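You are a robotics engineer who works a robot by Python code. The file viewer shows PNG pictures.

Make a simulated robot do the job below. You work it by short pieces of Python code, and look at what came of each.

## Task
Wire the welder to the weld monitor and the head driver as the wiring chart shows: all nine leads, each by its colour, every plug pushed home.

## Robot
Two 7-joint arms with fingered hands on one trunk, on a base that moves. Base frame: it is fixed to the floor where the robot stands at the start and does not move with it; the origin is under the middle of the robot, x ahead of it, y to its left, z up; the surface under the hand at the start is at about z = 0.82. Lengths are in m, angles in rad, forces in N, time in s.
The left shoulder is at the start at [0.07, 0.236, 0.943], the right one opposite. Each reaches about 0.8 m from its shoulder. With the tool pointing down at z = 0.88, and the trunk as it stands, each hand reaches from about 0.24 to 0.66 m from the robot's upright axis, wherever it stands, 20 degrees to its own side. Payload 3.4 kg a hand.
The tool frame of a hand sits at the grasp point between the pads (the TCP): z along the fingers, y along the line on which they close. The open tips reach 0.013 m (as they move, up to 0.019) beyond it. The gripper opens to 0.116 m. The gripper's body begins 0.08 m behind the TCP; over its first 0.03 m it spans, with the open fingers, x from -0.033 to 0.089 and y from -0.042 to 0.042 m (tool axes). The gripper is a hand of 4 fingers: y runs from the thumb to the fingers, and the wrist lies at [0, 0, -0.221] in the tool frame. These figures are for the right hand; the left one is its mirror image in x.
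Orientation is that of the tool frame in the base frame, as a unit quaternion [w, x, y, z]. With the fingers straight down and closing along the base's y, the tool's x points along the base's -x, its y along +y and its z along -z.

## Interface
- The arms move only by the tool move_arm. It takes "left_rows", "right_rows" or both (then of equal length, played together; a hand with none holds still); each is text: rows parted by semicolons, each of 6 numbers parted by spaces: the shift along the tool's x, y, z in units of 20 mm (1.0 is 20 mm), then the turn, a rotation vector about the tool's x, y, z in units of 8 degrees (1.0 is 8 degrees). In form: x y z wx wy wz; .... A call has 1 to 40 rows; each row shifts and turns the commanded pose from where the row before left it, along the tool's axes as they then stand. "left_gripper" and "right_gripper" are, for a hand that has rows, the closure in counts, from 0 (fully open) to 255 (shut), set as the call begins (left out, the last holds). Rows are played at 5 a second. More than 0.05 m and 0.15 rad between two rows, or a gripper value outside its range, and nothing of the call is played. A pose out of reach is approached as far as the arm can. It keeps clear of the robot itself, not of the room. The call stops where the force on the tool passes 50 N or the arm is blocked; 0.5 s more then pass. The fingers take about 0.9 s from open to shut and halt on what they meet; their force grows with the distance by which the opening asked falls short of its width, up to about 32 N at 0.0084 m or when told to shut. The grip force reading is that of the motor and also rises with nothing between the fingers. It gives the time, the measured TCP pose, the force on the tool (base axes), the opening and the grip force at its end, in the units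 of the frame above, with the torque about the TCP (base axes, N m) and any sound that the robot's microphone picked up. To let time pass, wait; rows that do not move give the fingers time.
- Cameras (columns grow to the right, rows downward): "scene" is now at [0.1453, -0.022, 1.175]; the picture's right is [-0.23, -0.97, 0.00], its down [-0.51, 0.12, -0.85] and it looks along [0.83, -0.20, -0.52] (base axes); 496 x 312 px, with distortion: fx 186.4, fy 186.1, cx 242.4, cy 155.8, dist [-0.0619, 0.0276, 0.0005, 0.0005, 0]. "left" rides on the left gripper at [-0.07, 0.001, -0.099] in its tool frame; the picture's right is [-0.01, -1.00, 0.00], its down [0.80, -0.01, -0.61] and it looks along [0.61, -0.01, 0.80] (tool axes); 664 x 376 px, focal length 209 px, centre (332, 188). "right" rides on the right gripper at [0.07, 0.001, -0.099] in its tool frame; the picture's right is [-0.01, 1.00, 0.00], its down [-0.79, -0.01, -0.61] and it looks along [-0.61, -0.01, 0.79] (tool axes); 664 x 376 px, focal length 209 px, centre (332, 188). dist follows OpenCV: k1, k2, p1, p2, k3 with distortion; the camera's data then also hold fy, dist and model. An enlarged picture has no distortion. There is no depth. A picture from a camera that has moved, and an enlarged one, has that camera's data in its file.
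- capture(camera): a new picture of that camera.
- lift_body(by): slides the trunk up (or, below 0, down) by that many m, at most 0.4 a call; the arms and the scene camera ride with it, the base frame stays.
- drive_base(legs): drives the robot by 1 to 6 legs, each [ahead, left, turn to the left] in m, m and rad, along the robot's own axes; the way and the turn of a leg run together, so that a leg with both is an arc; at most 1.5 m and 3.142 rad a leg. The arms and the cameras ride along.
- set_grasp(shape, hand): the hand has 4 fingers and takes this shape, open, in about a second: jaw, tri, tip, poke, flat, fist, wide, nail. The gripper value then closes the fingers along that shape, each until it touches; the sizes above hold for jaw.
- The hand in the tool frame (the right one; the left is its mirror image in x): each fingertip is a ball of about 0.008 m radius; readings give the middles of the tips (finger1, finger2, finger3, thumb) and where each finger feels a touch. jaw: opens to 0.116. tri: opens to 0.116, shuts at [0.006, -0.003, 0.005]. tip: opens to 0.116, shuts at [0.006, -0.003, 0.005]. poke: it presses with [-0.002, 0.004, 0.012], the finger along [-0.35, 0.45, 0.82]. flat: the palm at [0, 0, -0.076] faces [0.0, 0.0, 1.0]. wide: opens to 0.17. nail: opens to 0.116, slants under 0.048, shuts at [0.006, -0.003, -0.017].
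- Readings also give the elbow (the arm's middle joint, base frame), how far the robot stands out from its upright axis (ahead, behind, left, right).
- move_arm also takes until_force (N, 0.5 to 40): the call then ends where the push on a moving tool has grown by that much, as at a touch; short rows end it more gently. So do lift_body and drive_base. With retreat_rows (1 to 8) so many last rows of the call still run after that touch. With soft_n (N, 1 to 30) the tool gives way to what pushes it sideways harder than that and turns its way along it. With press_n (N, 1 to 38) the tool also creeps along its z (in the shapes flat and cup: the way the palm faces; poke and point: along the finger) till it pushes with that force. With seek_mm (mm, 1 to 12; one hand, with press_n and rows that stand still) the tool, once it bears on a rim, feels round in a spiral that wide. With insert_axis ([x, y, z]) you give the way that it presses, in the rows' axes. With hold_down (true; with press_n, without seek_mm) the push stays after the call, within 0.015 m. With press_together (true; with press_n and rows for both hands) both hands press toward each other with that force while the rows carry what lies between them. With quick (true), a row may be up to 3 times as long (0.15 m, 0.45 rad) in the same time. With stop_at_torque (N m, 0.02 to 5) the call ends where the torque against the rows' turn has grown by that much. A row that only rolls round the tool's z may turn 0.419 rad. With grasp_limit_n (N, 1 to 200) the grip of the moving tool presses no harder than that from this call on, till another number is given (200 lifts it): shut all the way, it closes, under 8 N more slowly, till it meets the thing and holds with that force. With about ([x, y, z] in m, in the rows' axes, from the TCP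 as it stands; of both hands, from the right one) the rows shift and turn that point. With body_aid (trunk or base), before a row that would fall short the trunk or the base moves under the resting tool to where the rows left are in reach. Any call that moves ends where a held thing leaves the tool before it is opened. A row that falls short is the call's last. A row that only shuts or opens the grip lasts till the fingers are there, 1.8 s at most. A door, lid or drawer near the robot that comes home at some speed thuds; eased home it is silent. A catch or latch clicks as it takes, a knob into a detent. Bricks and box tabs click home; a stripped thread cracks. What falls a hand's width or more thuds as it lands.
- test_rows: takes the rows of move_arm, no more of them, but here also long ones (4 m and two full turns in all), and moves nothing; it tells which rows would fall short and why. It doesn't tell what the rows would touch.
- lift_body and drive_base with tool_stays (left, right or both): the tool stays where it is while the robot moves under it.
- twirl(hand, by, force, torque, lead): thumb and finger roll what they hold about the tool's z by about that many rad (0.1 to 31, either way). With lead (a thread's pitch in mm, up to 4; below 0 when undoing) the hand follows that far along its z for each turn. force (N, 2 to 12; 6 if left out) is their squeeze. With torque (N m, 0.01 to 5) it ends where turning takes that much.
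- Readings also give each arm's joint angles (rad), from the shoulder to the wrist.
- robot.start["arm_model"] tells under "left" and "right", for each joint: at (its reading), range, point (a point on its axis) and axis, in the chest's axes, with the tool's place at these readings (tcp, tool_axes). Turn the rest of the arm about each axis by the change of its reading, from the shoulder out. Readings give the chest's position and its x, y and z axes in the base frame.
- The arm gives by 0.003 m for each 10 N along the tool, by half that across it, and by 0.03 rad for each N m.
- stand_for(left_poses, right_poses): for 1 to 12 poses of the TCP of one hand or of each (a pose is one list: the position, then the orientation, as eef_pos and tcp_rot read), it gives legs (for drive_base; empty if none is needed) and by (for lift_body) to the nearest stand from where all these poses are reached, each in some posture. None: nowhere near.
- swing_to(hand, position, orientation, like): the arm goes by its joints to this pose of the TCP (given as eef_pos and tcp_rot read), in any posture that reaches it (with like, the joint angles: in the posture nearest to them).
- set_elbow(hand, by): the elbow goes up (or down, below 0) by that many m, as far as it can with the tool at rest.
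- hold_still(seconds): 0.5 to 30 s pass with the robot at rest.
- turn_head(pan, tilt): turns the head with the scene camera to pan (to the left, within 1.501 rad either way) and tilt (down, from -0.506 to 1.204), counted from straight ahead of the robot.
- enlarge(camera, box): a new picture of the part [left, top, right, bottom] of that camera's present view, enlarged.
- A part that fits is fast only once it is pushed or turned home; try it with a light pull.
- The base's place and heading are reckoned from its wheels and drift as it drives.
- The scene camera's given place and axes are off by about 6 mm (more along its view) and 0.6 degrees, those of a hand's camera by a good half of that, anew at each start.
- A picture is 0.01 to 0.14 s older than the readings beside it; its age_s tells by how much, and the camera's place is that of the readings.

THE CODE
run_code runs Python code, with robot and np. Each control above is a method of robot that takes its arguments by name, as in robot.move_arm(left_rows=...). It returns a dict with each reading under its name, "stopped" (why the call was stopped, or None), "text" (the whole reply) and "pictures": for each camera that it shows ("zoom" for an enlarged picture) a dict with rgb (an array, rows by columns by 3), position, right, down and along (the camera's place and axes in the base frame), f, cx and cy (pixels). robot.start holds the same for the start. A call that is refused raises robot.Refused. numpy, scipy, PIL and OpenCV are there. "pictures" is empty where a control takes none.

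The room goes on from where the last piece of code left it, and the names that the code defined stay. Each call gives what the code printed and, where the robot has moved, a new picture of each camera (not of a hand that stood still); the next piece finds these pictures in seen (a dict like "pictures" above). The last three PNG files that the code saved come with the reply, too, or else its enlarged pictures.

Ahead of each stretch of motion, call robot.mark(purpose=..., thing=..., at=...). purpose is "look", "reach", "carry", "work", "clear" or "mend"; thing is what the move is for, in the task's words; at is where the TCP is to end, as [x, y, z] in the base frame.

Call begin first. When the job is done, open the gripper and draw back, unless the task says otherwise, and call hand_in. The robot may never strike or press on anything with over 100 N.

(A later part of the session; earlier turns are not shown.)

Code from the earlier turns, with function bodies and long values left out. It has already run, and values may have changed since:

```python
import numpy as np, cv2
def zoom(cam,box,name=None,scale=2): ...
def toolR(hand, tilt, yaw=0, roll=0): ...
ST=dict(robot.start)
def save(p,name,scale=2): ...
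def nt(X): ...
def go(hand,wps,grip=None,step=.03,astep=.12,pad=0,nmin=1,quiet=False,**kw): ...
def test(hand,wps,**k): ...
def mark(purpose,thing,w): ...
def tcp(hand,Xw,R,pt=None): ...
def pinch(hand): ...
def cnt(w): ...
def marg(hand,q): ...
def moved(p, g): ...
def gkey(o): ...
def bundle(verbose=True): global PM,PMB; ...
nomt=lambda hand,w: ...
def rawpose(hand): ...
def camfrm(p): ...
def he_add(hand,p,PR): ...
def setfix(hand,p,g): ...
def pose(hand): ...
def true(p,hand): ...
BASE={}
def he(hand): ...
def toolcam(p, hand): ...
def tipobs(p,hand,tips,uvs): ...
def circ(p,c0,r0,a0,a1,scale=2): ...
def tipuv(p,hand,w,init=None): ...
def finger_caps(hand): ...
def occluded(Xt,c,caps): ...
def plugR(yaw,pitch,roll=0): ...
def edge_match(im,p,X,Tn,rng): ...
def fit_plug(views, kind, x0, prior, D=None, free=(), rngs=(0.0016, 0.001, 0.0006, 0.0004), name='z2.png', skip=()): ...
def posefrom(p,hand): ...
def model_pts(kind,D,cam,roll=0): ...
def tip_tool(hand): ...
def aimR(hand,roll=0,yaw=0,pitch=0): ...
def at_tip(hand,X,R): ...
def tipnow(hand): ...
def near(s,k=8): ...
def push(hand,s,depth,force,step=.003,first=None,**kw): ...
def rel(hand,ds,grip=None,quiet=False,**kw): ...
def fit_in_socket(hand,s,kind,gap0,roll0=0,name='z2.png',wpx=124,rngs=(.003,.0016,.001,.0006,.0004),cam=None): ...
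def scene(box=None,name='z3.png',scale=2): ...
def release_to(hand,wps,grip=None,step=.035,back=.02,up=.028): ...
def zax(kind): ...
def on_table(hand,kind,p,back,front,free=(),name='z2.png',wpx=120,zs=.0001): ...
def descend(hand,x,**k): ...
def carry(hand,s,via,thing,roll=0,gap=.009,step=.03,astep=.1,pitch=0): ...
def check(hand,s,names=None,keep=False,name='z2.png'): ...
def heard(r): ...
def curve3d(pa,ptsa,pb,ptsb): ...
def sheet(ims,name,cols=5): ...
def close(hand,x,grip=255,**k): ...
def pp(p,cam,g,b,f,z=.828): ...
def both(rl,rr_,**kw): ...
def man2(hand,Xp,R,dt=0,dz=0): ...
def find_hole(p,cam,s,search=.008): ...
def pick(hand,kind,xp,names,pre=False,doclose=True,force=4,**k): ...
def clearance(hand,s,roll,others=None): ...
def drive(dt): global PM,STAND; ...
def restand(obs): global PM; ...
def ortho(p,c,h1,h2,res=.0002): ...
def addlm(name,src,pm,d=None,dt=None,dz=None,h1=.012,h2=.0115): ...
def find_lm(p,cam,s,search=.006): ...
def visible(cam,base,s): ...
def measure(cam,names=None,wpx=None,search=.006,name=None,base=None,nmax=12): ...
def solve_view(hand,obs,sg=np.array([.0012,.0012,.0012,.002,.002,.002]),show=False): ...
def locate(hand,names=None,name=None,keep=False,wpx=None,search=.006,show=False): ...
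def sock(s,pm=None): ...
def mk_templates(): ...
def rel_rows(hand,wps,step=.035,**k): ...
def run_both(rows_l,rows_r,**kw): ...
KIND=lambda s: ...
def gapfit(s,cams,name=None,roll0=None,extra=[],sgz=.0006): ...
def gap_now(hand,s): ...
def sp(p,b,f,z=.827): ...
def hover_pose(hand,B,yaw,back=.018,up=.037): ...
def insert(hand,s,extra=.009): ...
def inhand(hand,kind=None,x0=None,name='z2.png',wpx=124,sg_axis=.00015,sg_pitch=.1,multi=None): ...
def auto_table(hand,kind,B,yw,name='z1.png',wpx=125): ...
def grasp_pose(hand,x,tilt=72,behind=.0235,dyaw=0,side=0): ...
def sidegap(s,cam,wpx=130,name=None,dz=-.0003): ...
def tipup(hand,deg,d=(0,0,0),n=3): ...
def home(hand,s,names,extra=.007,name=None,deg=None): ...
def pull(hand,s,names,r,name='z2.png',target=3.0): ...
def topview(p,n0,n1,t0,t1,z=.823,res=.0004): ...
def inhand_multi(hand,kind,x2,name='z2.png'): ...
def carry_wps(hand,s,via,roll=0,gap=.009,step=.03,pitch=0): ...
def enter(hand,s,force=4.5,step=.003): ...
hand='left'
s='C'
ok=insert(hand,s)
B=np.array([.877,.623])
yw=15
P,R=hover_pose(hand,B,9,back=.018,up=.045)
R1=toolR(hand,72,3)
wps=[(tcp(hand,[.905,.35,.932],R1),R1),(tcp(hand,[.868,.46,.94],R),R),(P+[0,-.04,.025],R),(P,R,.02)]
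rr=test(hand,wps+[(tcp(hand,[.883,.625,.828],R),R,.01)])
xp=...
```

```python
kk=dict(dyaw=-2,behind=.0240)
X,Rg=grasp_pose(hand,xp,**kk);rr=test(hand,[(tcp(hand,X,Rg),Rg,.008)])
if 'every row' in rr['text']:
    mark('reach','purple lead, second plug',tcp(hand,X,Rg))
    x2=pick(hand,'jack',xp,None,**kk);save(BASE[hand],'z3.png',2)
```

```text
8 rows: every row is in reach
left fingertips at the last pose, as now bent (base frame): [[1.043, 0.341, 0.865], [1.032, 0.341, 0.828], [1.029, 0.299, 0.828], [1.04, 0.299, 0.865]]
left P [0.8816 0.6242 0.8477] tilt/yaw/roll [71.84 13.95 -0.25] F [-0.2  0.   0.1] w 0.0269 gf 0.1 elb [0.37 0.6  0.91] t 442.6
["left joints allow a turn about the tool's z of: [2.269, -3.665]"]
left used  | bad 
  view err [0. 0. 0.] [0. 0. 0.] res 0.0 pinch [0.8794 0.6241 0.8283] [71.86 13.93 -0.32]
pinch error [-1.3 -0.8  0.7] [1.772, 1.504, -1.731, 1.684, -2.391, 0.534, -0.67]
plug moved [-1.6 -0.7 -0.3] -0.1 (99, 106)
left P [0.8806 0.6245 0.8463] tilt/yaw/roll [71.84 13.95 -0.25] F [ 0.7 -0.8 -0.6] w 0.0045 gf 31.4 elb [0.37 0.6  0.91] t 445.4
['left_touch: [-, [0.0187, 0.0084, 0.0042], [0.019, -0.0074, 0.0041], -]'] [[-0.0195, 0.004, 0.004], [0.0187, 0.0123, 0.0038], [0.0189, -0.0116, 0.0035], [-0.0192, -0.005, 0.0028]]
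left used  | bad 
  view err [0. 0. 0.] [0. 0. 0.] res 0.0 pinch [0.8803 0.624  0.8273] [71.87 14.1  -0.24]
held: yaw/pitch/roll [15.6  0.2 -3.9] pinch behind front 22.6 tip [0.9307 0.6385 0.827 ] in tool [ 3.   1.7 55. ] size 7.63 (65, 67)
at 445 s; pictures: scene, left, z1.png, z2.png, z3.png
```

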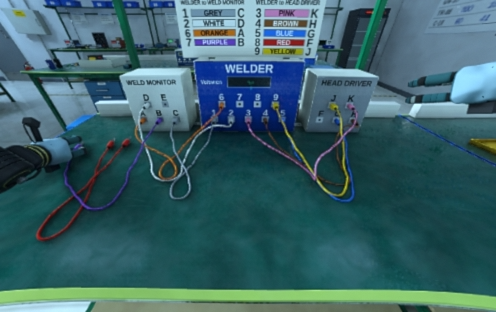

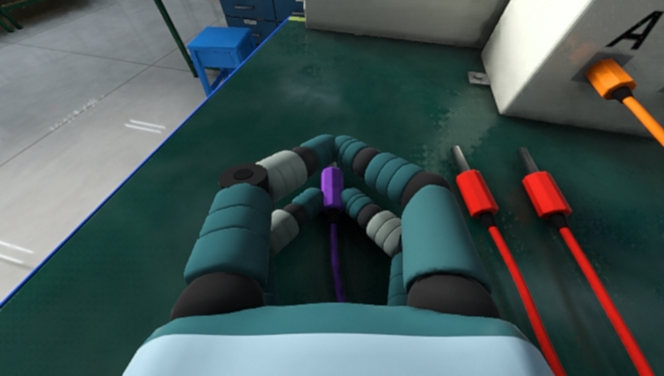

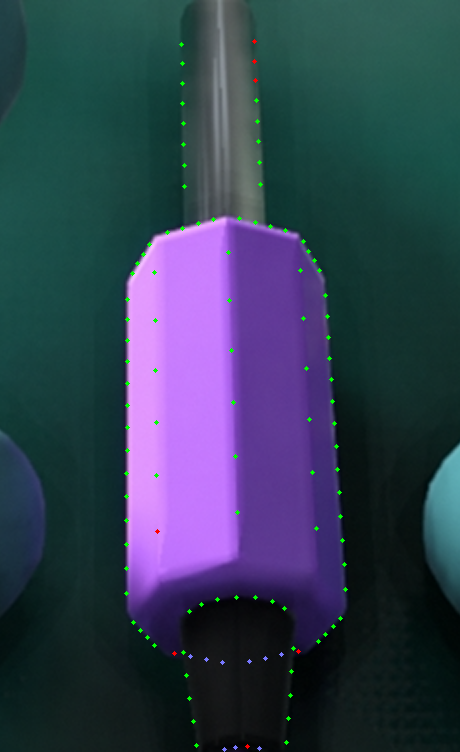

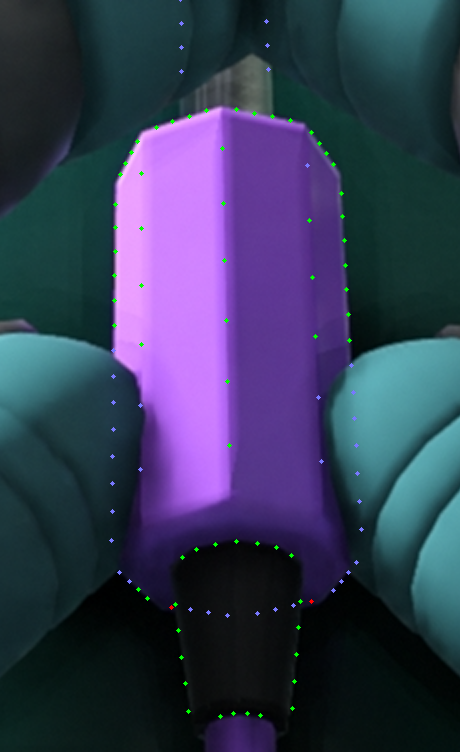

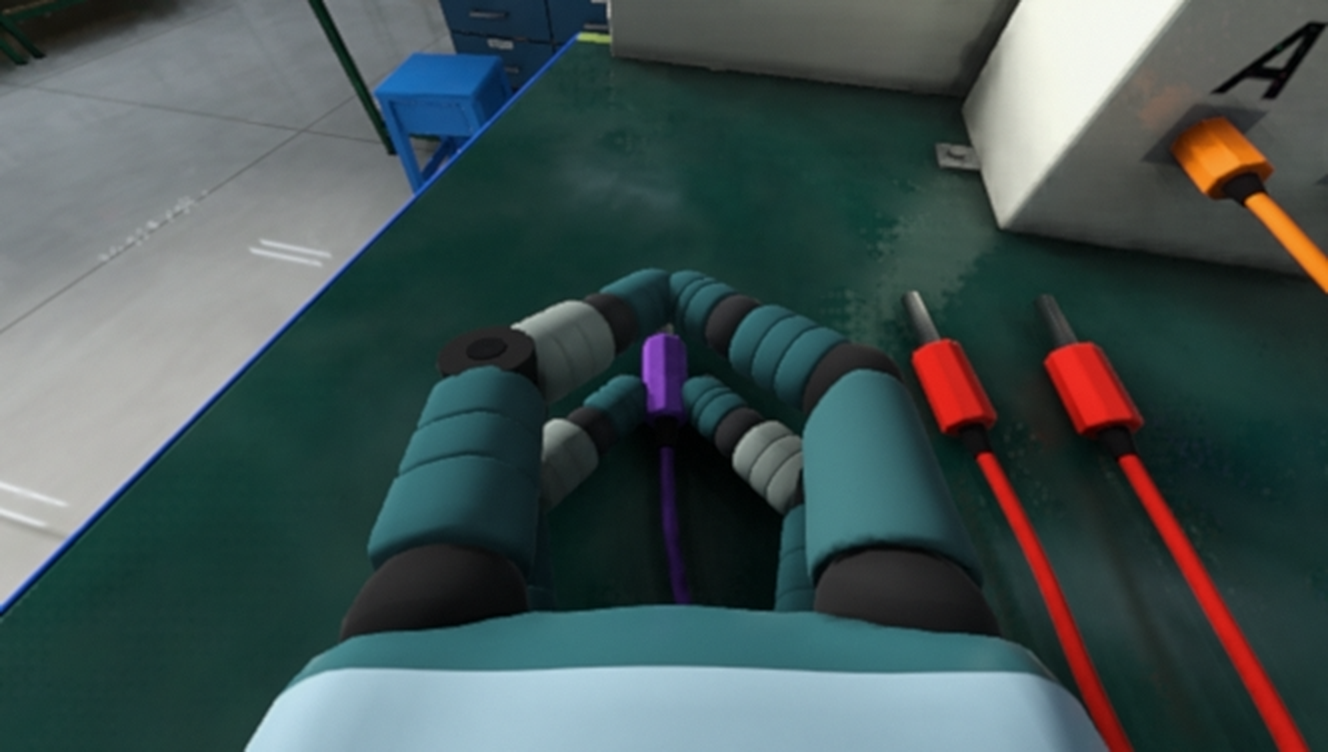

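```python
s='7';print(clearance(hand,s,0));t0=tipnow(hand);S=sock(s)
r=carry(hand,s,[t0+[0,-.003,.025],[.912,.58,.94],[.905,.42,.995],[.925,.22,.995],[.962,.118,.95],S+[-.024,0,.002]],'purple lead to socket 7')
check(hand,s,keep=True);save(BASE[hand],'z3.png',2)
```

```text
{'6': np.float64(10.2), '2': np.float64(42.0), '3': np.float64(41.9)}
25 rows: every row is in reach
left fingertips at the last pose, as now bent (base frame): [[0.955, -0.194, 0.96], [0.947, -0.182, 0.924], [0.939, -0.205, 0.923], [0.952, -0.202, 0.96]]
left P [0.9586 0.108  0.9433] tilt/yaw/roll [71.54 -1.08  0.35] F [ 0.5  0.3 -0.9] w 0.0045 gf 31.9 elb [0.58 0.37 0.98] t 451.0
['left_touch: [-, [0.0192, 0.0074, 0.0036], [0.0182, -0.0067, 0.0021], -]', "left joints allow a turn about the tool's z of: [3.142, -3.491]"]
[1.874, 0.265, -1.621, 1.386, -2.466, 1.148, -0.251]
left used Q1 V2 l7 l6 l8 V1 Q2 8 l9 lC lF F | bad l5 lB
  view err [-0.3  0.6  0.6] [-0.04 -0.05 -0.1 ] res 1.6 pinch [0.9579 0.1085 0.9225] [71.56 -1.2   0.26]
held: yaw/pitch/roll [-0.8  0.7 -5.8] pinch behind front 22.9 tip [1.0107 0.1082 0.9227] in tool [ 2.1  0.8 55. ] size 7.64 (64, 67)
tip - socket [-10.1  -0.9  -2.1]
at 451 s; pictures: scene, left, z2.png, z3.png
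```

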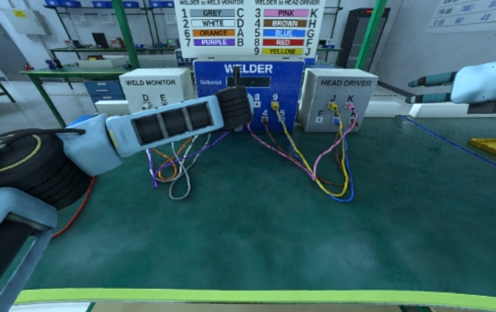

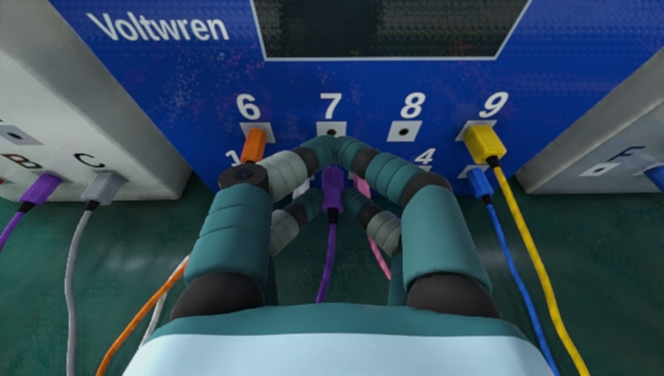

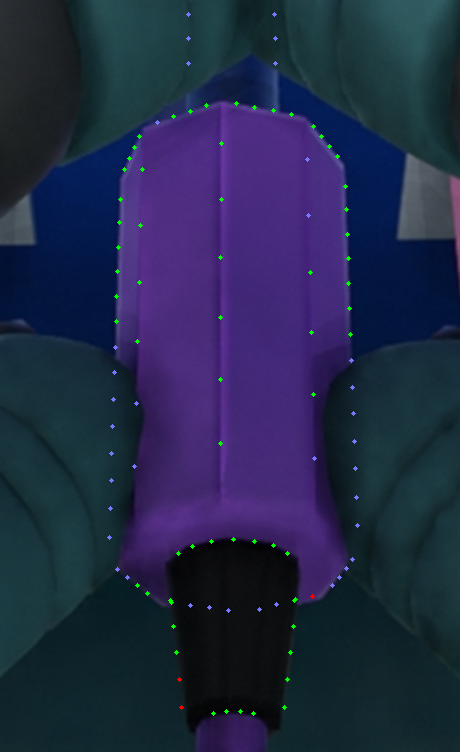

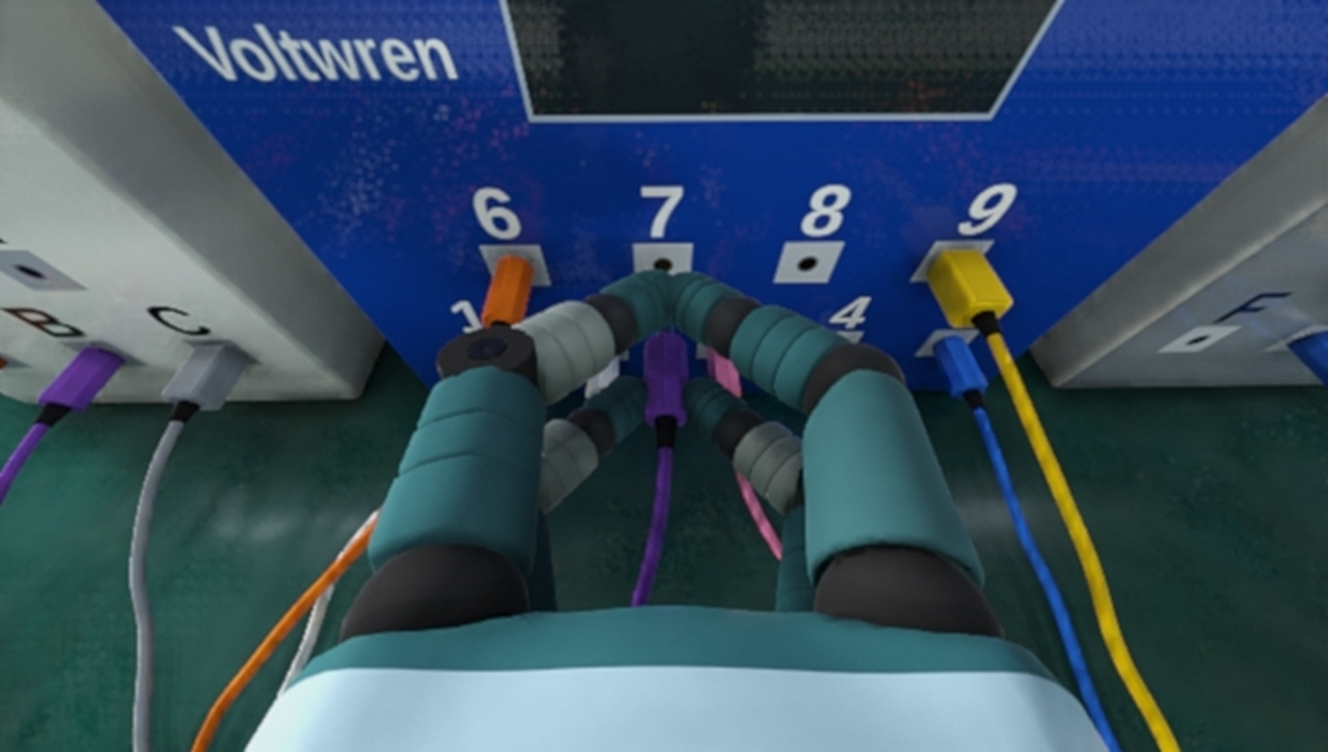

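```python
ok=insert(hand,s);print(ok);Zs=scene([20,115,220,250],'z3.png',3)
```

```text
left P [0.984  0.1069 0.9443] tilt/yaw/roll [70.89 -0.28  0.38] F [ 3.6 -0.8 -0.3] w 0.0045 gf 31.7 elb [0.59 0.35 0.98] t 453.8
STOPPED stopped in row 12 (left hand): the force on the tool changed by as much as was asked; the commanded pose now lies on the row's line, as far along as the tool got
['left_touch: [-, [0.0187, 0.007, 0.0041], [0.0178, -0.0063, 0.0033], -]', "left joints allow a turn about the tool's z of: [2.967, -3.665]", "stopped in row 12 (left hand): the force on the tool changed by as much as was asked; the commanded pose now lies on the row's line, as far along as the tool got"]
depth by reading 15.0 of 29.9
left used Q1 V2 l6 l8 V1 Q2 l9 lC F | bad l5
  view err [ 0.4  0.5 -0.3] [ 0.03  0.02 -0.19] res 0.6 pinch [0.9829 0.1084 0.9245] [71.01 -0.19  0.32]
held: yaw/pitch/roll [ 0.4 -0.2 -6.1] pinch behind front 23.0 tip [1.0358 0.1092 0.9238] in tool [ 2.4  1.  55.2] size 7.64 (62, 66)
tip - socket [15.   0.1 -1. ]
left P [1.0004 0.1082 0.9439] tilt/yaw/roll [72.8  -0.23  0.36] F [-12.1   2.8  -0.8] w 0.0049 gf 31.8 elb [0.59 0.34 0.97] t 456.3
tip clearance 3.4, tilt up 2.5 ['heard: snap'] mean F [-11.6   2.7  -1.1] torque [0.04 0.24 0.05]
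left used Q1 V2 Q2 V1 l9 lC F | bad 7 l5
  view err [-0.2  0.7  0.8] [-0.   -0.   -0.14] res 0.4 pinch [1.0001 0.1079 0.9242] [72.75 -0.14  0.25]
held: yaw/pitch/roll [ 1.1  0.1 -6.2] pinch behind front 22.0 tip [1.0519 0.1095 0.9239] in tool [ 4.   1.7 54.6] size 7.60 (66, 68)
tip - socket [31.1  0.4 -1. ]
gap under load -0.40
pull F [1.7 0.7 0.6] []
left used Q1 V2 V1 Q2 l9 lC F | bad 7 l5
  view err [-0.5  0.1 -1.4] [-0.08 -0.01 -0.14] res 0.4 pinch [0.9992 0.1083 0.9238] [73.24 -0.11  0.26]
held: yaw/pitch/roll [ 0.7  0.7 -6.5] pinch behind front 22.9 tip [1.052  0.1094 0.924 ] in tool [ 3.6  1.2 55.5] size 7.61 (65, 67)
depth after pull [31.2  0.3 -0.9] gap -0.28
True
at 457 s; pictures: scene, left, z1.png, z2.png, z3.png
```

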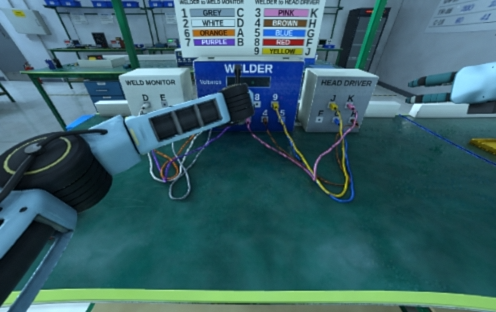

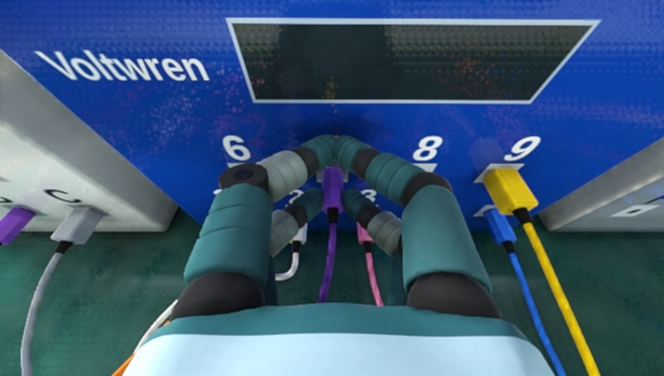

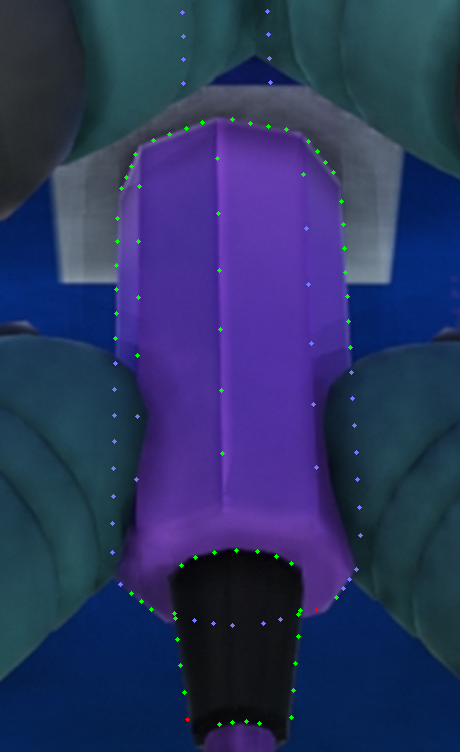

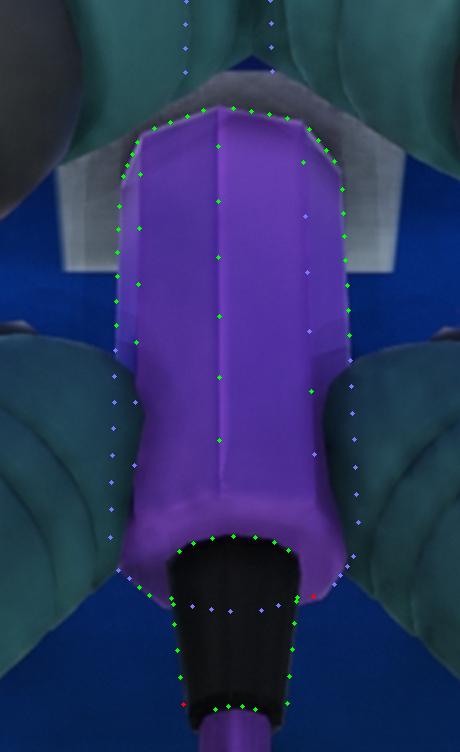

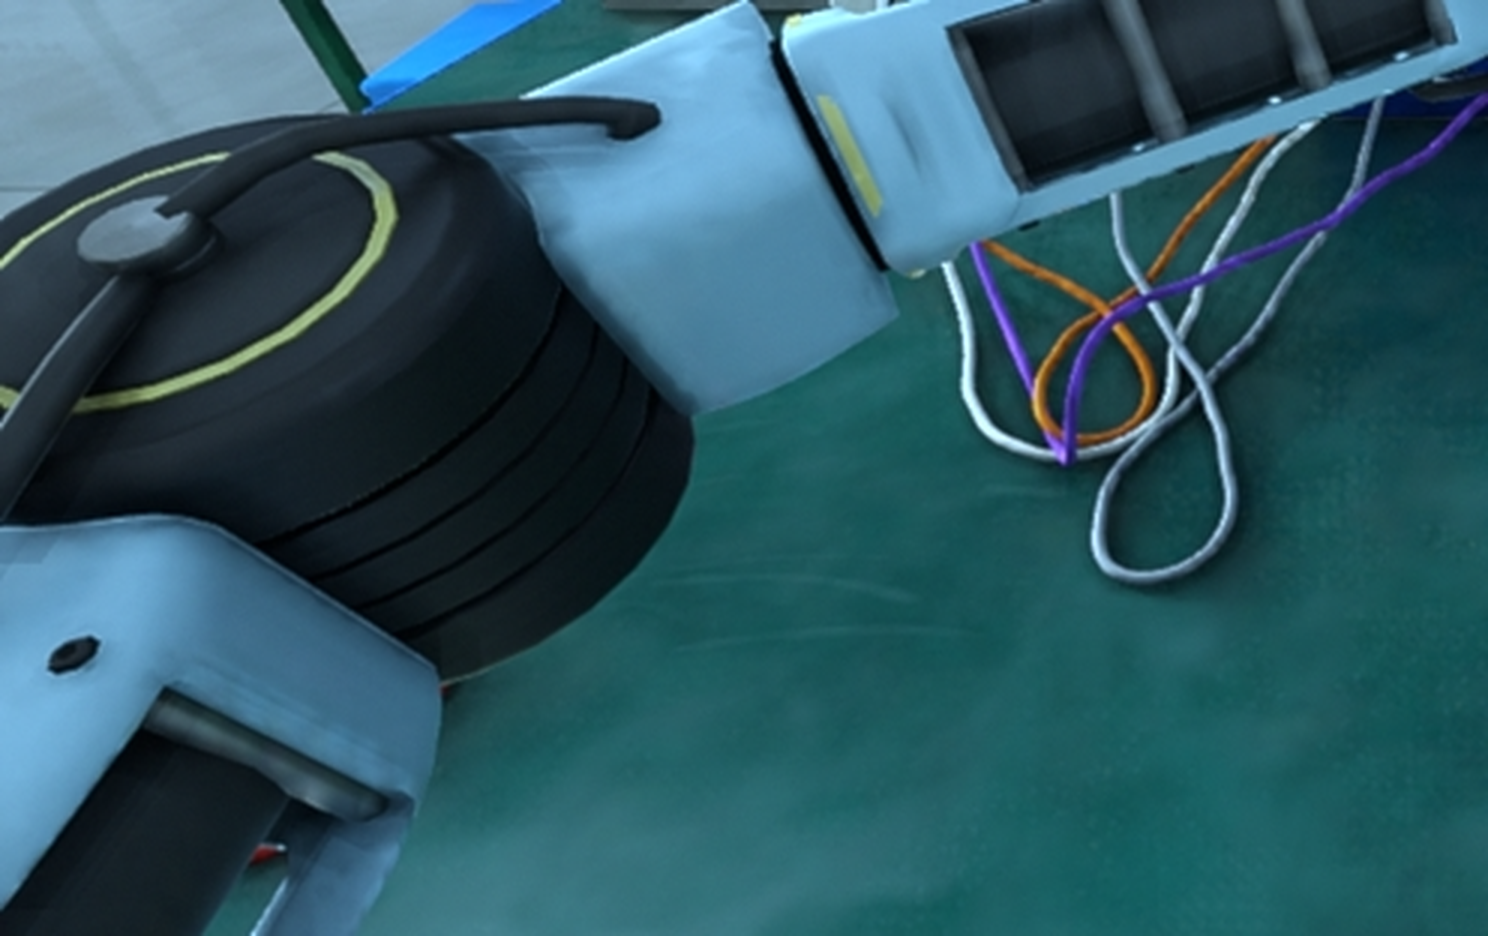

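```python
R6=toolR(hand,75,0);S6=sock('6');X6=S6+[-.050,0,.024]
mark('reach','orange plug in socket 6',tcp(hand,X6,R6))
r=release_to(hand,[(tcp(hand,X6,R6),R6,.02)],back=.022,up=.026,grip=cnt(.024))
locate(hand);save(BASE[hand],'z2.png',2)
ims=[sidegap(k,'left') for k in '671C'];sheet([i for i in ims if i is not None],'z3.png',4)
Zr=robot.capture(camera='right')['pictures']['right'];locate('right');Zr=true(zoom('right',[0,60,150,170],'z1.png'),'right')
```

```text
left P [0.9684 0.1696 0.9696] tilt/yaw/roll [75.12  0.06 -0.06] F [-0.8  0.1 -0.6] w 0.0245 gf 0.0 elb [0.58 0.41 0.99] t 460.4
["left joints allow a turn about the tool's z of: [3.316, -3.665]"]
[1.89, 0.433, -1.609, 1.471, -2.501, 1.096, -0.281]
left used Q3 V2 V1 Q1 l6 Q4 M5 Q2 l9 lE E lB | bad l5
  view err [-0.6  0.2  0.2] [-0.02 -0.1  -0.13] res 2.5 pinch [0.9684 0.1701 0.9494] [75.21 -0.1  -0.09]
6 left gap 0.87 off [ 0. -0.] y/p/r [-0.3  1.  -1.4] size 7.56 (91, 95)
7 left gap -0.46 off [0. 0.] y/p/r [ 0.7  0.1 -7.2] size 7.58 (17, 18)
1 left gap 1.03 off [-0. -0.] y/p/r [1.1 0.2 0.2] size 7.98 (34, 37)
C left gap -0.20 off [0. 0.] y/p/r [0. 0. 0.] size 7.93 (0, 0)
right used H4 H3 H2 lK H1 lJ lH lG Q4 l9 l5 Q2 | bad lF F
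  view err [-1.6  0.5 -0.7] [-0.02 -0.1  -0.09] res 0.9 pinch [ 0.8488 -0.3301  1.0009] [68.16  8.4   0.06]
at 460 s; pictures: scene, left, z2.png, z3.png, z1.png
```

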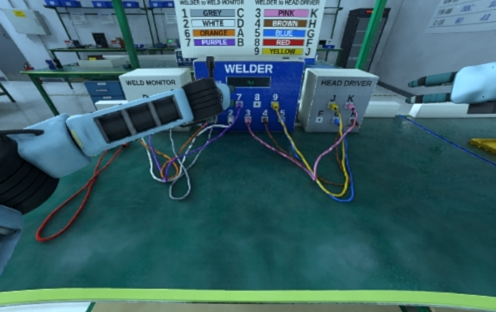

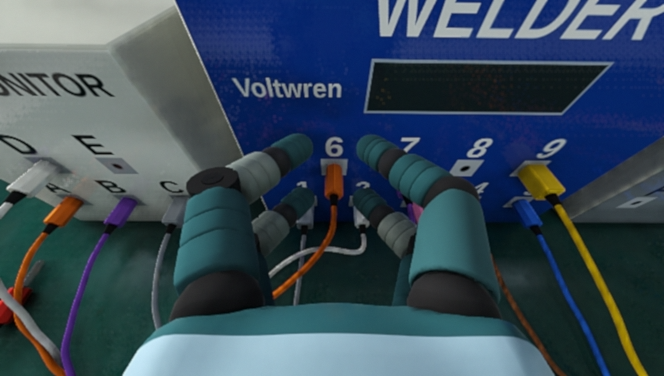

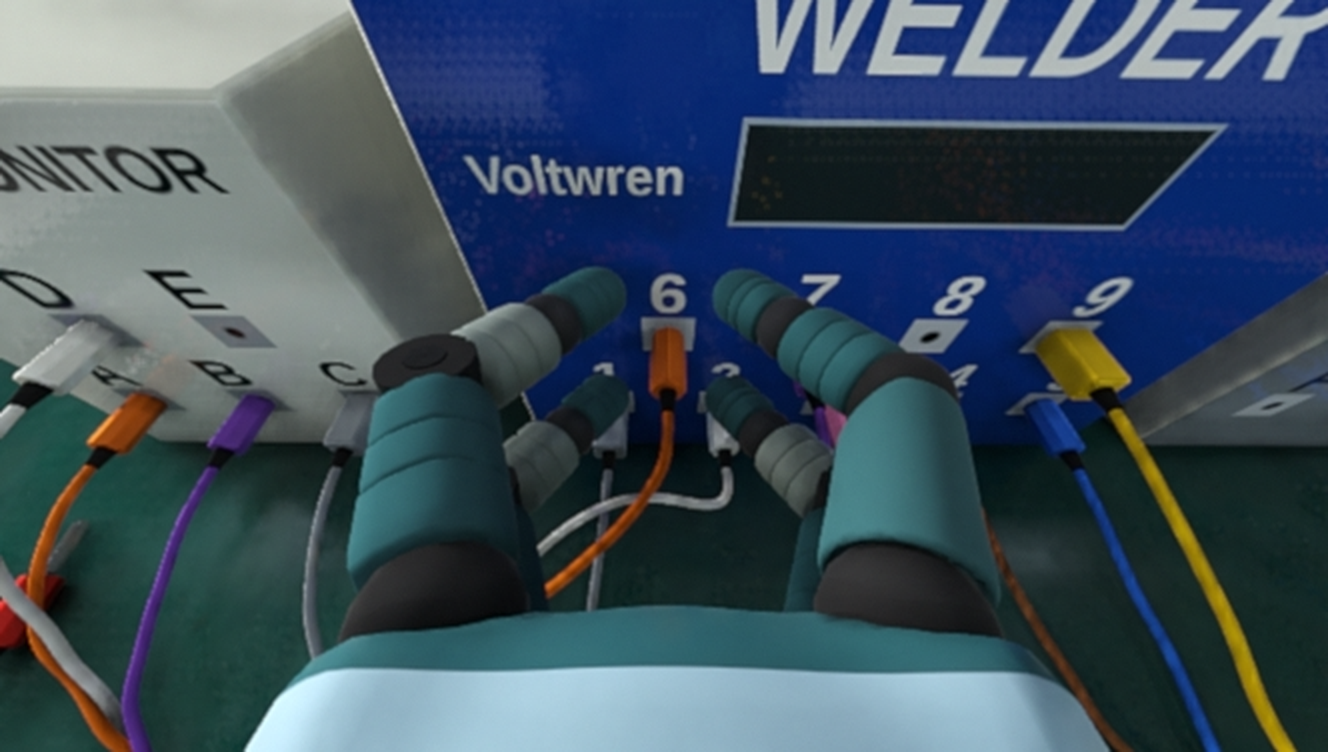

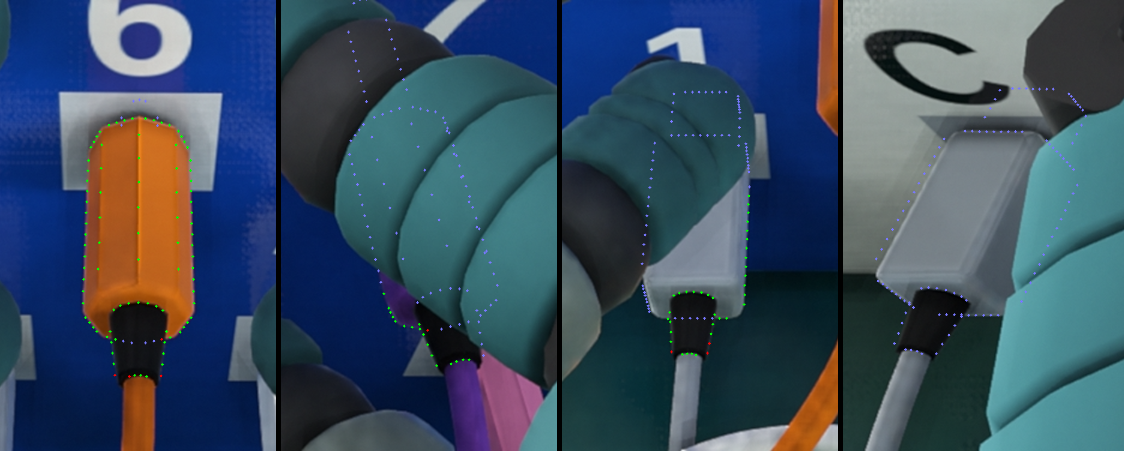

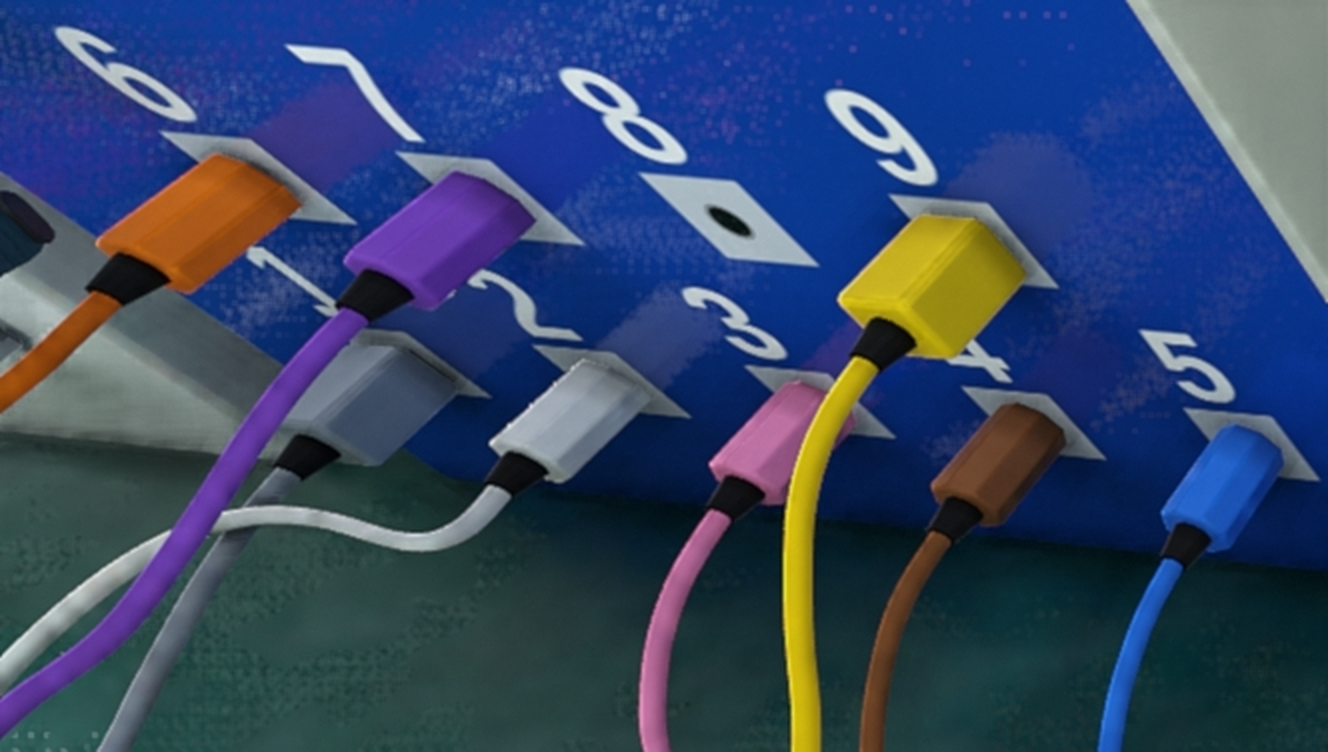

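```python
def fmean(r): return nt(r[hand+'_mean force']).round(1)
R6=toolR(hand,75,0);A=S6+[-.0425,0,.0003];E=S6+[-.0295,0,-.0008]
mark('work','press the orange plug flush in socket 6',tcp(hand,E,R6))
r=go(hand,[(tcp(hand,A+[-.002,0,.008],R6),R6,.008),(tcp(hand,A,R6),R6,.004),(tcp(hand,E,R6),R6,.0025)],grip=cnt(.005),pad=2)
print(fmean(r),heard(r),nt(r[hand+'_torque']).round(2),ST['left_fingertips'])
locate(hand);im=sidegap('6','left',wpx=110);locate('right');im2=sidegap('6','right');im3=sidegap('7','right');sheet([im,im2,im3],'z3.png')
```

```text
left P [0.9866 0.1682 0.9451] tilt/yaw/roll [74.61  0.36  0.07] F [-9.7  0.2  1.6] w 0.0061 gf 0.0 elb [0.58 0.4  0.97] t 463.4
['left_mean force: [-8.62, 3.53, 1.0]', 'left_touch: [-, [0.0186, 0.0068, 0.0083], [0.0201, -0.007, 0.0092], -]', 'right_mean force: [0.08, -0.03, -0.03]', "left joints allow a turn about the tool's z of: [3.316, -3.665]"]
[-9.3  0.7  1. ] [] [0.03 0.23 0.03] [[-0.0189, 0.0113, 0.0043], [0.0189, 0.0109, 0.0048], [0.0189, -0.0112, 0.0044], [-0.0183, -0.0114, 0.0043]]
left used V2 Q1 V1 l8 Q2 l9 lE lC E lB | bad l5
  view err [ 0.7  0.5 -0.3] [-0.08 -0.12 -0.21] res 2.0 pinch [0.9871 0.1684 0.9258] [74.87  0.32 -0.01]
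6 left gap 1.14 off [-0.  -0.1] y/p/r [ 0.5  3.9 -1.3] size 7.51 (59, 59)
right used H4 H3 H2 lK H1 lJ lH lG Q4 l9 l5 Q2 | bad lF F
  view err [-1.1 -0.   0.2] [ 0.08 -0.18 -0.12] res 0.8 pinch [ 0.8478 -0.3301  1.0014] [68.22  8.39  0.05]
6 right gap 1.59 off [-0.  -0.1] y/p/r [ 1.6  3.7 -0.1] size 7.53 (62, 72)
7 right gap 0.31 off [0.  0.1] y/p/r [ 2.2 -0.9 -7.2] size 7.52 (70, 88)
at 463 s; pictures: scene, left, z3.png
```

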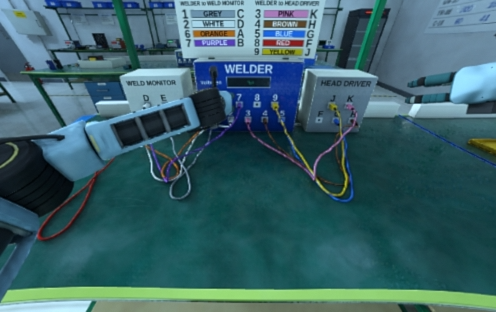

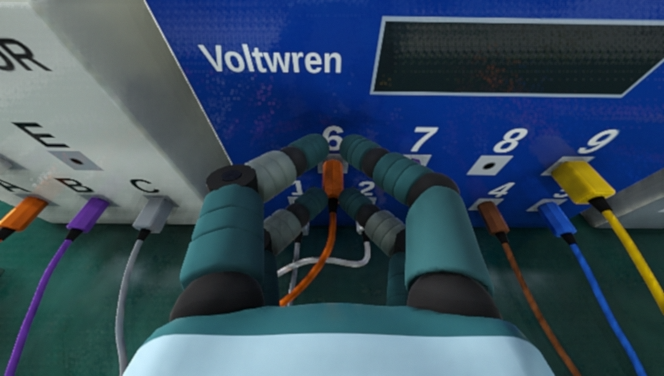

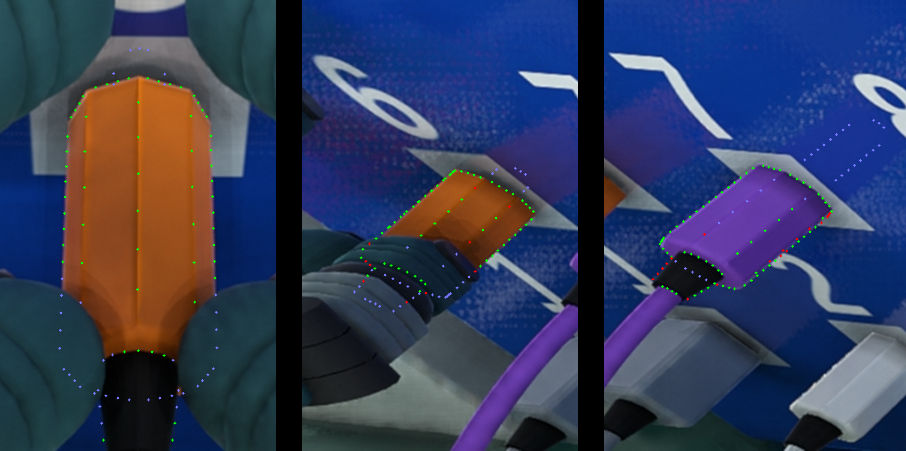

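```python
r=rel(hand,[(.0018,-.0001,.0009),(.0018,-.0001,.0006),(0,0,0),(0,0,0)],quiet=True)
print(fmean(r),heard(r),nt(r[hand+'_torque']).round(2),ST['left_fingertips'])
locate(hand);im=sidegap('6','left',wpx=110);locate('right');im2=sidegap('6','right');im3=sidegap('7','right');sheet([im,im2,im3],'z3.png')
```

```text
[-2.4  0.2  1.9] [] [0.02 0.06 0.02] [[-0.0189, 0.0113, 0.0043], [0.0193, 0.0127, 0.0054], [0.0186, -0.0127, 0.0054], [-0.0183, -0.0114, 0.0043]]
left used V2 Q1 V1 l8 Q2 l9 lE lC E lB | bad l5
  view err [ 1.   0.7 -0.7] [ 0.05 -0.1  -0.1 ] res 2.0 pinch [0.9937 0.1689 0.9265] [75.06  0.35 -0.03]
6 left gap 1.72 off [-0.  -0.1] y/p/r [ 0.2  1.6 -1.5] size 7.48 (61, 64)
right used H4 H3 H2 lK H1 lJ lH lG Q4 l9 l5 Q2 | bad lF F
  view err [-1.5  0.6 -0.2] [ 0.01 -0.09 -0.03] res 0.7 pinch [ 0.8484 -0.33    1.001 ] [68.23  8.36  0.03]
6 right gap 2.64 off [-0.5 -0.6] y/p/r [10.  -3.5  1.6] size 7.59 (28, 57)
7 right gap 0.29 off [0.  0.1] y/p/r [ 2.3 -1.1 -0.7] size 7.74 (71, 89)
at 464 s; pictures: scene, left, z3.png
```

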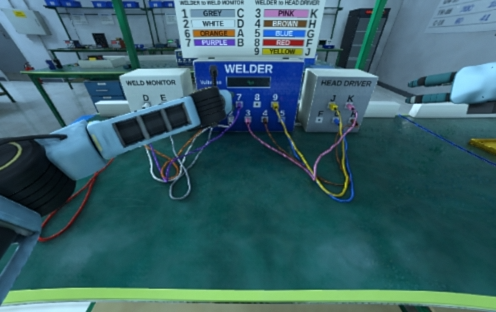

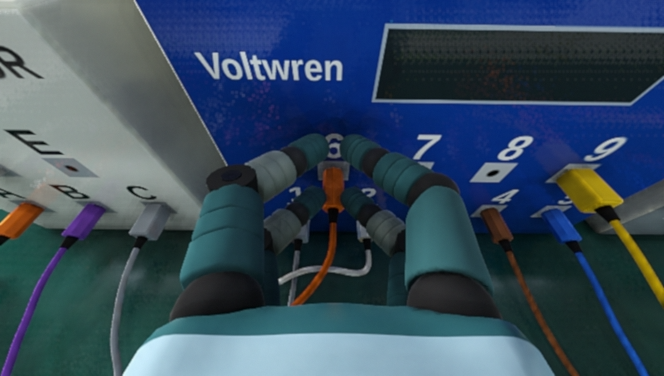

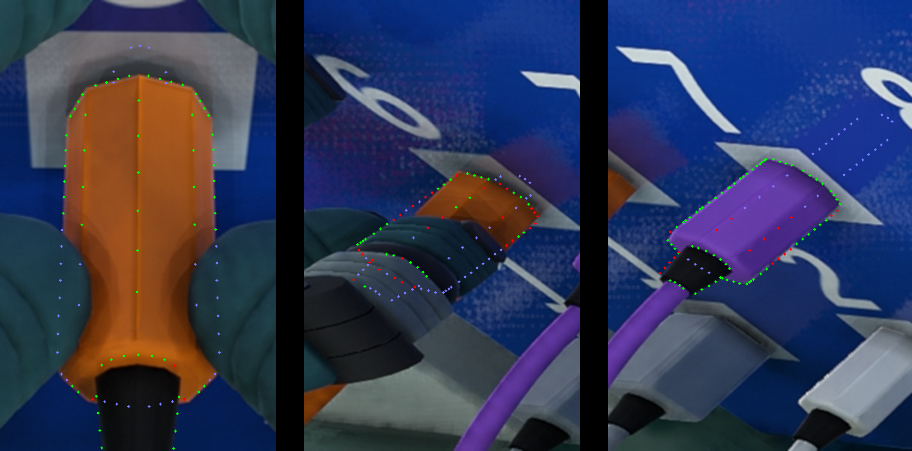

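```python
mark('mend','orange plug in socket 6, pressed flush with a full pinch',pose(hand)[0]+[.002,0,-.001])
r=rel(hand,[(-.0005,0,-.0018),(0,0,0),(0,0,0)]+[(.0023,0,-.0002)]*4+[(0,0,0)]*2,grip=255,quiet=True)
print(fmean(r),heard(r),nt(r[hand+'_torque']).round(2),ST['left_fingertips'])
locate(hand);im=sidegap('6','left',wpx=110);locate('right');im2=sidegap('6','right');im3=sidegap('7','right');sheet([im,im2,im3],'z3.png')
```

```text
[-11.3   2.5  12.6] [] [0.11 0.27 0.02] [[-0.0189, 0.0048, 0.0045], [0.0185, 0.0038, 0.0027], [0.0188, -0.0049, 0.0028], [-0.0192, -0.0035, 0.0017]]
left used Q3 V2 V1 Q1 l8 8 l9 lE lC E lB | bad l5
  view err [-0.6  0.4 -0.3] [ 0.05 -0.11 -0.12] res 1.6 pinch [0.9968 0.1692 0.9301] [75.13  0.34  0.07]
6 left gap 0.72 off [ 0. -0.] y/p/r [ 0.4  1.4 -0.8] size 7.38 (33, 39)
right used H4 H3 H2 lK H1 lJ lH lG Q4 l9 l5 Q2 | bad lF F
  view err [-1.3  1.1  1.2] [-0.09 -0.12  0.02] res 0.9 pinch [ 0.846 -0.33   1.002] [68.38  8.38  0.03]
6 right gap 0.35 off [-0. -0.] y/p/r [  0.7   0.2 -17.6] size 8.31 (31, 65)
7 right gap 0.22 off [0.  0.2] y/p/r [ 2.2 -0.7 -7. ] size 7.53 (73, 93)
at 466 s; pictures: scene, left, z3.png
```

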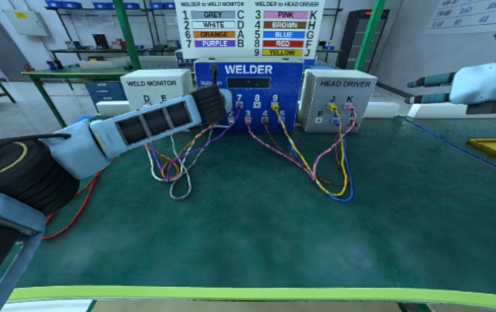

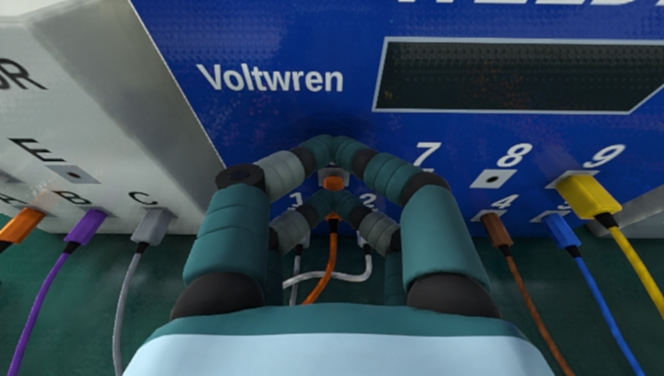

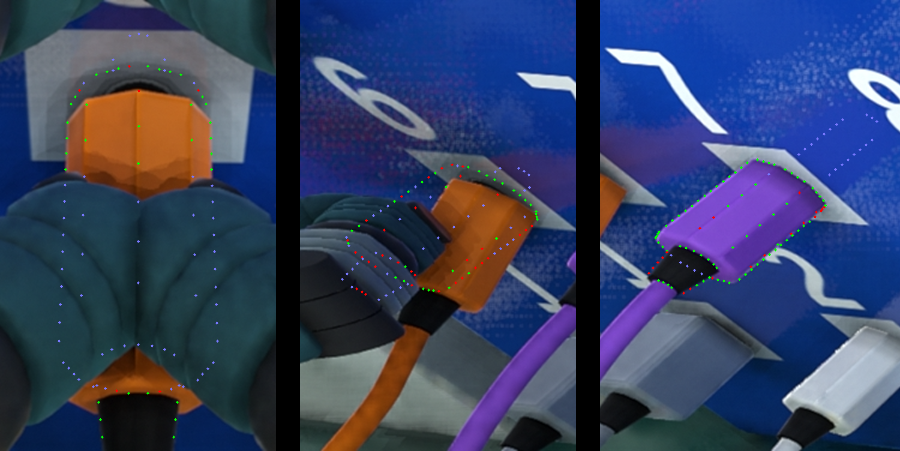

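```python
mark('mend','orange plug in socket 6: take the load off',pose(hand)[0]+[-.002,0,-.004])
r=rel(hand,[(-.0035,0,.001),(-.0035,0,0),(0,0,0),(0,0,0)],grip=cnt(.024),quiet=True)
print(fmean(r),heard(r),nt(r[hand+'_torque']).round(2),ST['left_fingertips'])
locate(hand);im=sidegap('6','left',wpx=110);locate('right');im2=sidegap('6','right');im3=sidegap('7','right');sheet([im,im2,im3],'z3.png')
```

```text
[-0.1 -0.   0.5] [] [ 0.   -0.01  0.  ] [[-0.019, 0.0195, 0.0042], [0.0191, 0.0207, 0.0049], [0.0186, -0.0216, 0.0051], [-0.0194, -0.02, 0.0051]]
left used V2 Q1 V1 l6 l8 l9 lC E lB | bad lE l5
  view err [ 0.2 -0.1 -1.1] [-0.03 -0.05 -0.17] res 1.7 pinch [0.9962 0.1687 0.9246] [75.12  0.34 -0.01]
6 left gap 1.76 off [-0.  -0.1] y/p/r [ 0.2  4.  -3.4] size 7.49 (85, 85)
right used H4 H3 H2 lK H1 lJ lH lG Q4 l9 l5 Q2 | bad lF F
  view err [-1.9  0.4 -0.2] [ 0.   -0.09 -0.06] res 0.9 pinch [ 0.8485 -0.3303  1.0012] [68.22  8.37  0.04]
6 right gap -0.58 off [-0. -0.] y/p/r [-1.6  0.3  0.2] size 7.36 (28, 66)
7 right gap 0.26 off [0.  0.2] y/p/r [ 2.2 -0.7 -7.3] size 7.52 (69, 91)
at 467 s; pictures: scene, left, z3.png
```

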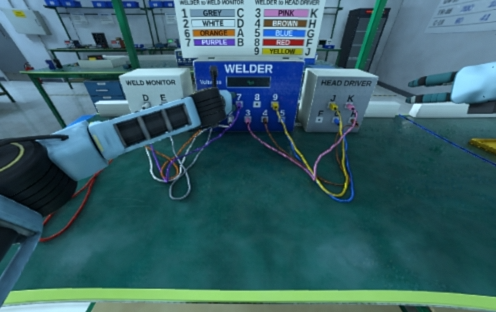

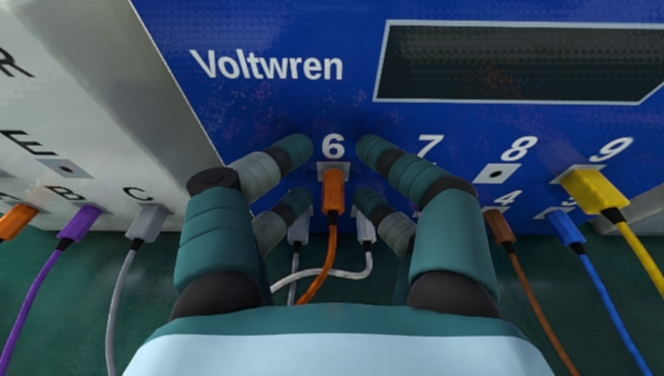

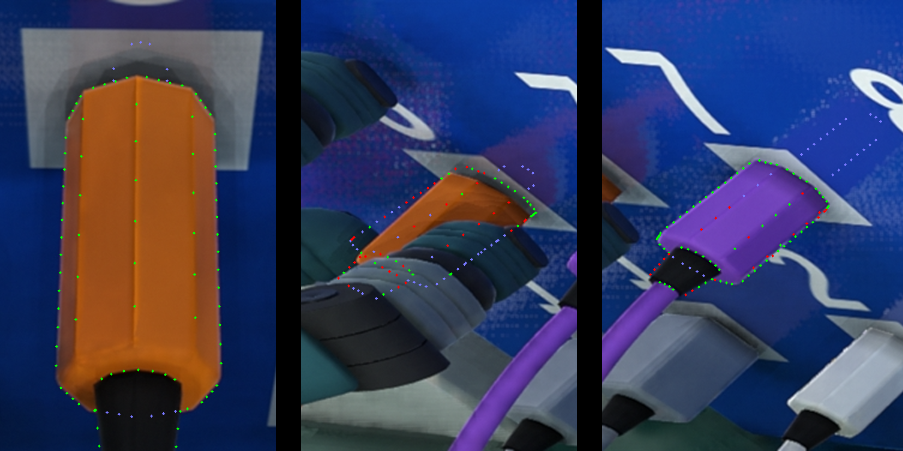

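```python
s='6';pv=pinch(hand);x0=np.r_[S6+[-.00176,0,-.0004],np.radians(.2),np.radians(4),np.radians(-3.4)]
a=plugR(x0[3],x0[4])[:,0];tgt=x0[:3]-a*.0238;d=tgt-pv;d[2]-=.0003;print(d*1000)
mark('mend','orange plug in socket 6: pinch it on its axis',pose(hand)[0]+d)
r=rel(hand,[d],quiet=True);locate(hand);print((tgt-pinch(hand))*1000)
if abs((tgt-pinch(hand))[2])<.0012:
    r=rel(hand,[(0,0,0)]*5,grip=255,quiet=True);print(fmean(r),ST['left_fingertips'])
    locate(hand);inhand(hand,'bar',x0);print((tipnow(hand)-S6)*1000,gap_now(hand,s))
```

```text
[-1.334   0.2828 -2.058 ]
left used V2 V1 Q1 l6 l8 l9 lC E lB | bad lE l5
  view err [-0.2 -1.1 -0.1] [-0.04 -0.06 -0.07] res 1.5 pinch [0.9949 0.1692 0.9226] [75.09  0.35 -0.03]
[ 0.0381 -0.1762  0.1868]
[ 0.5 -0.2  0.4] [[-0.0192, 0.006, 0.0039], [0.0196, 0.0122, 0.0049], [0.019, -0.0119, 0.0044], [-0.019, -0.0025, 0.0029]]
left used V2 V1 Q1 l8 8 l9 l4 lC E lB | bad l5
  view err [-0.4 -1.1 -0.2] [-0.04 -0.07 -0.06] res 1.4 pinch [0.9952 0.1689 0.9228] [75.16  0.34 -0.07]
held: yaw/pitch/roll [ 0.1  4.3 -3.4] pinch behind front 23.4 tip [1.0275 0.1692 0.9253] in tool [ 8.3  0.  35.6] size 7.50 (60, 64)
[7.1299 0.053  0.3758] 2.1114773425243705
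at 470 s; pictures: scene, left, z2.png
```

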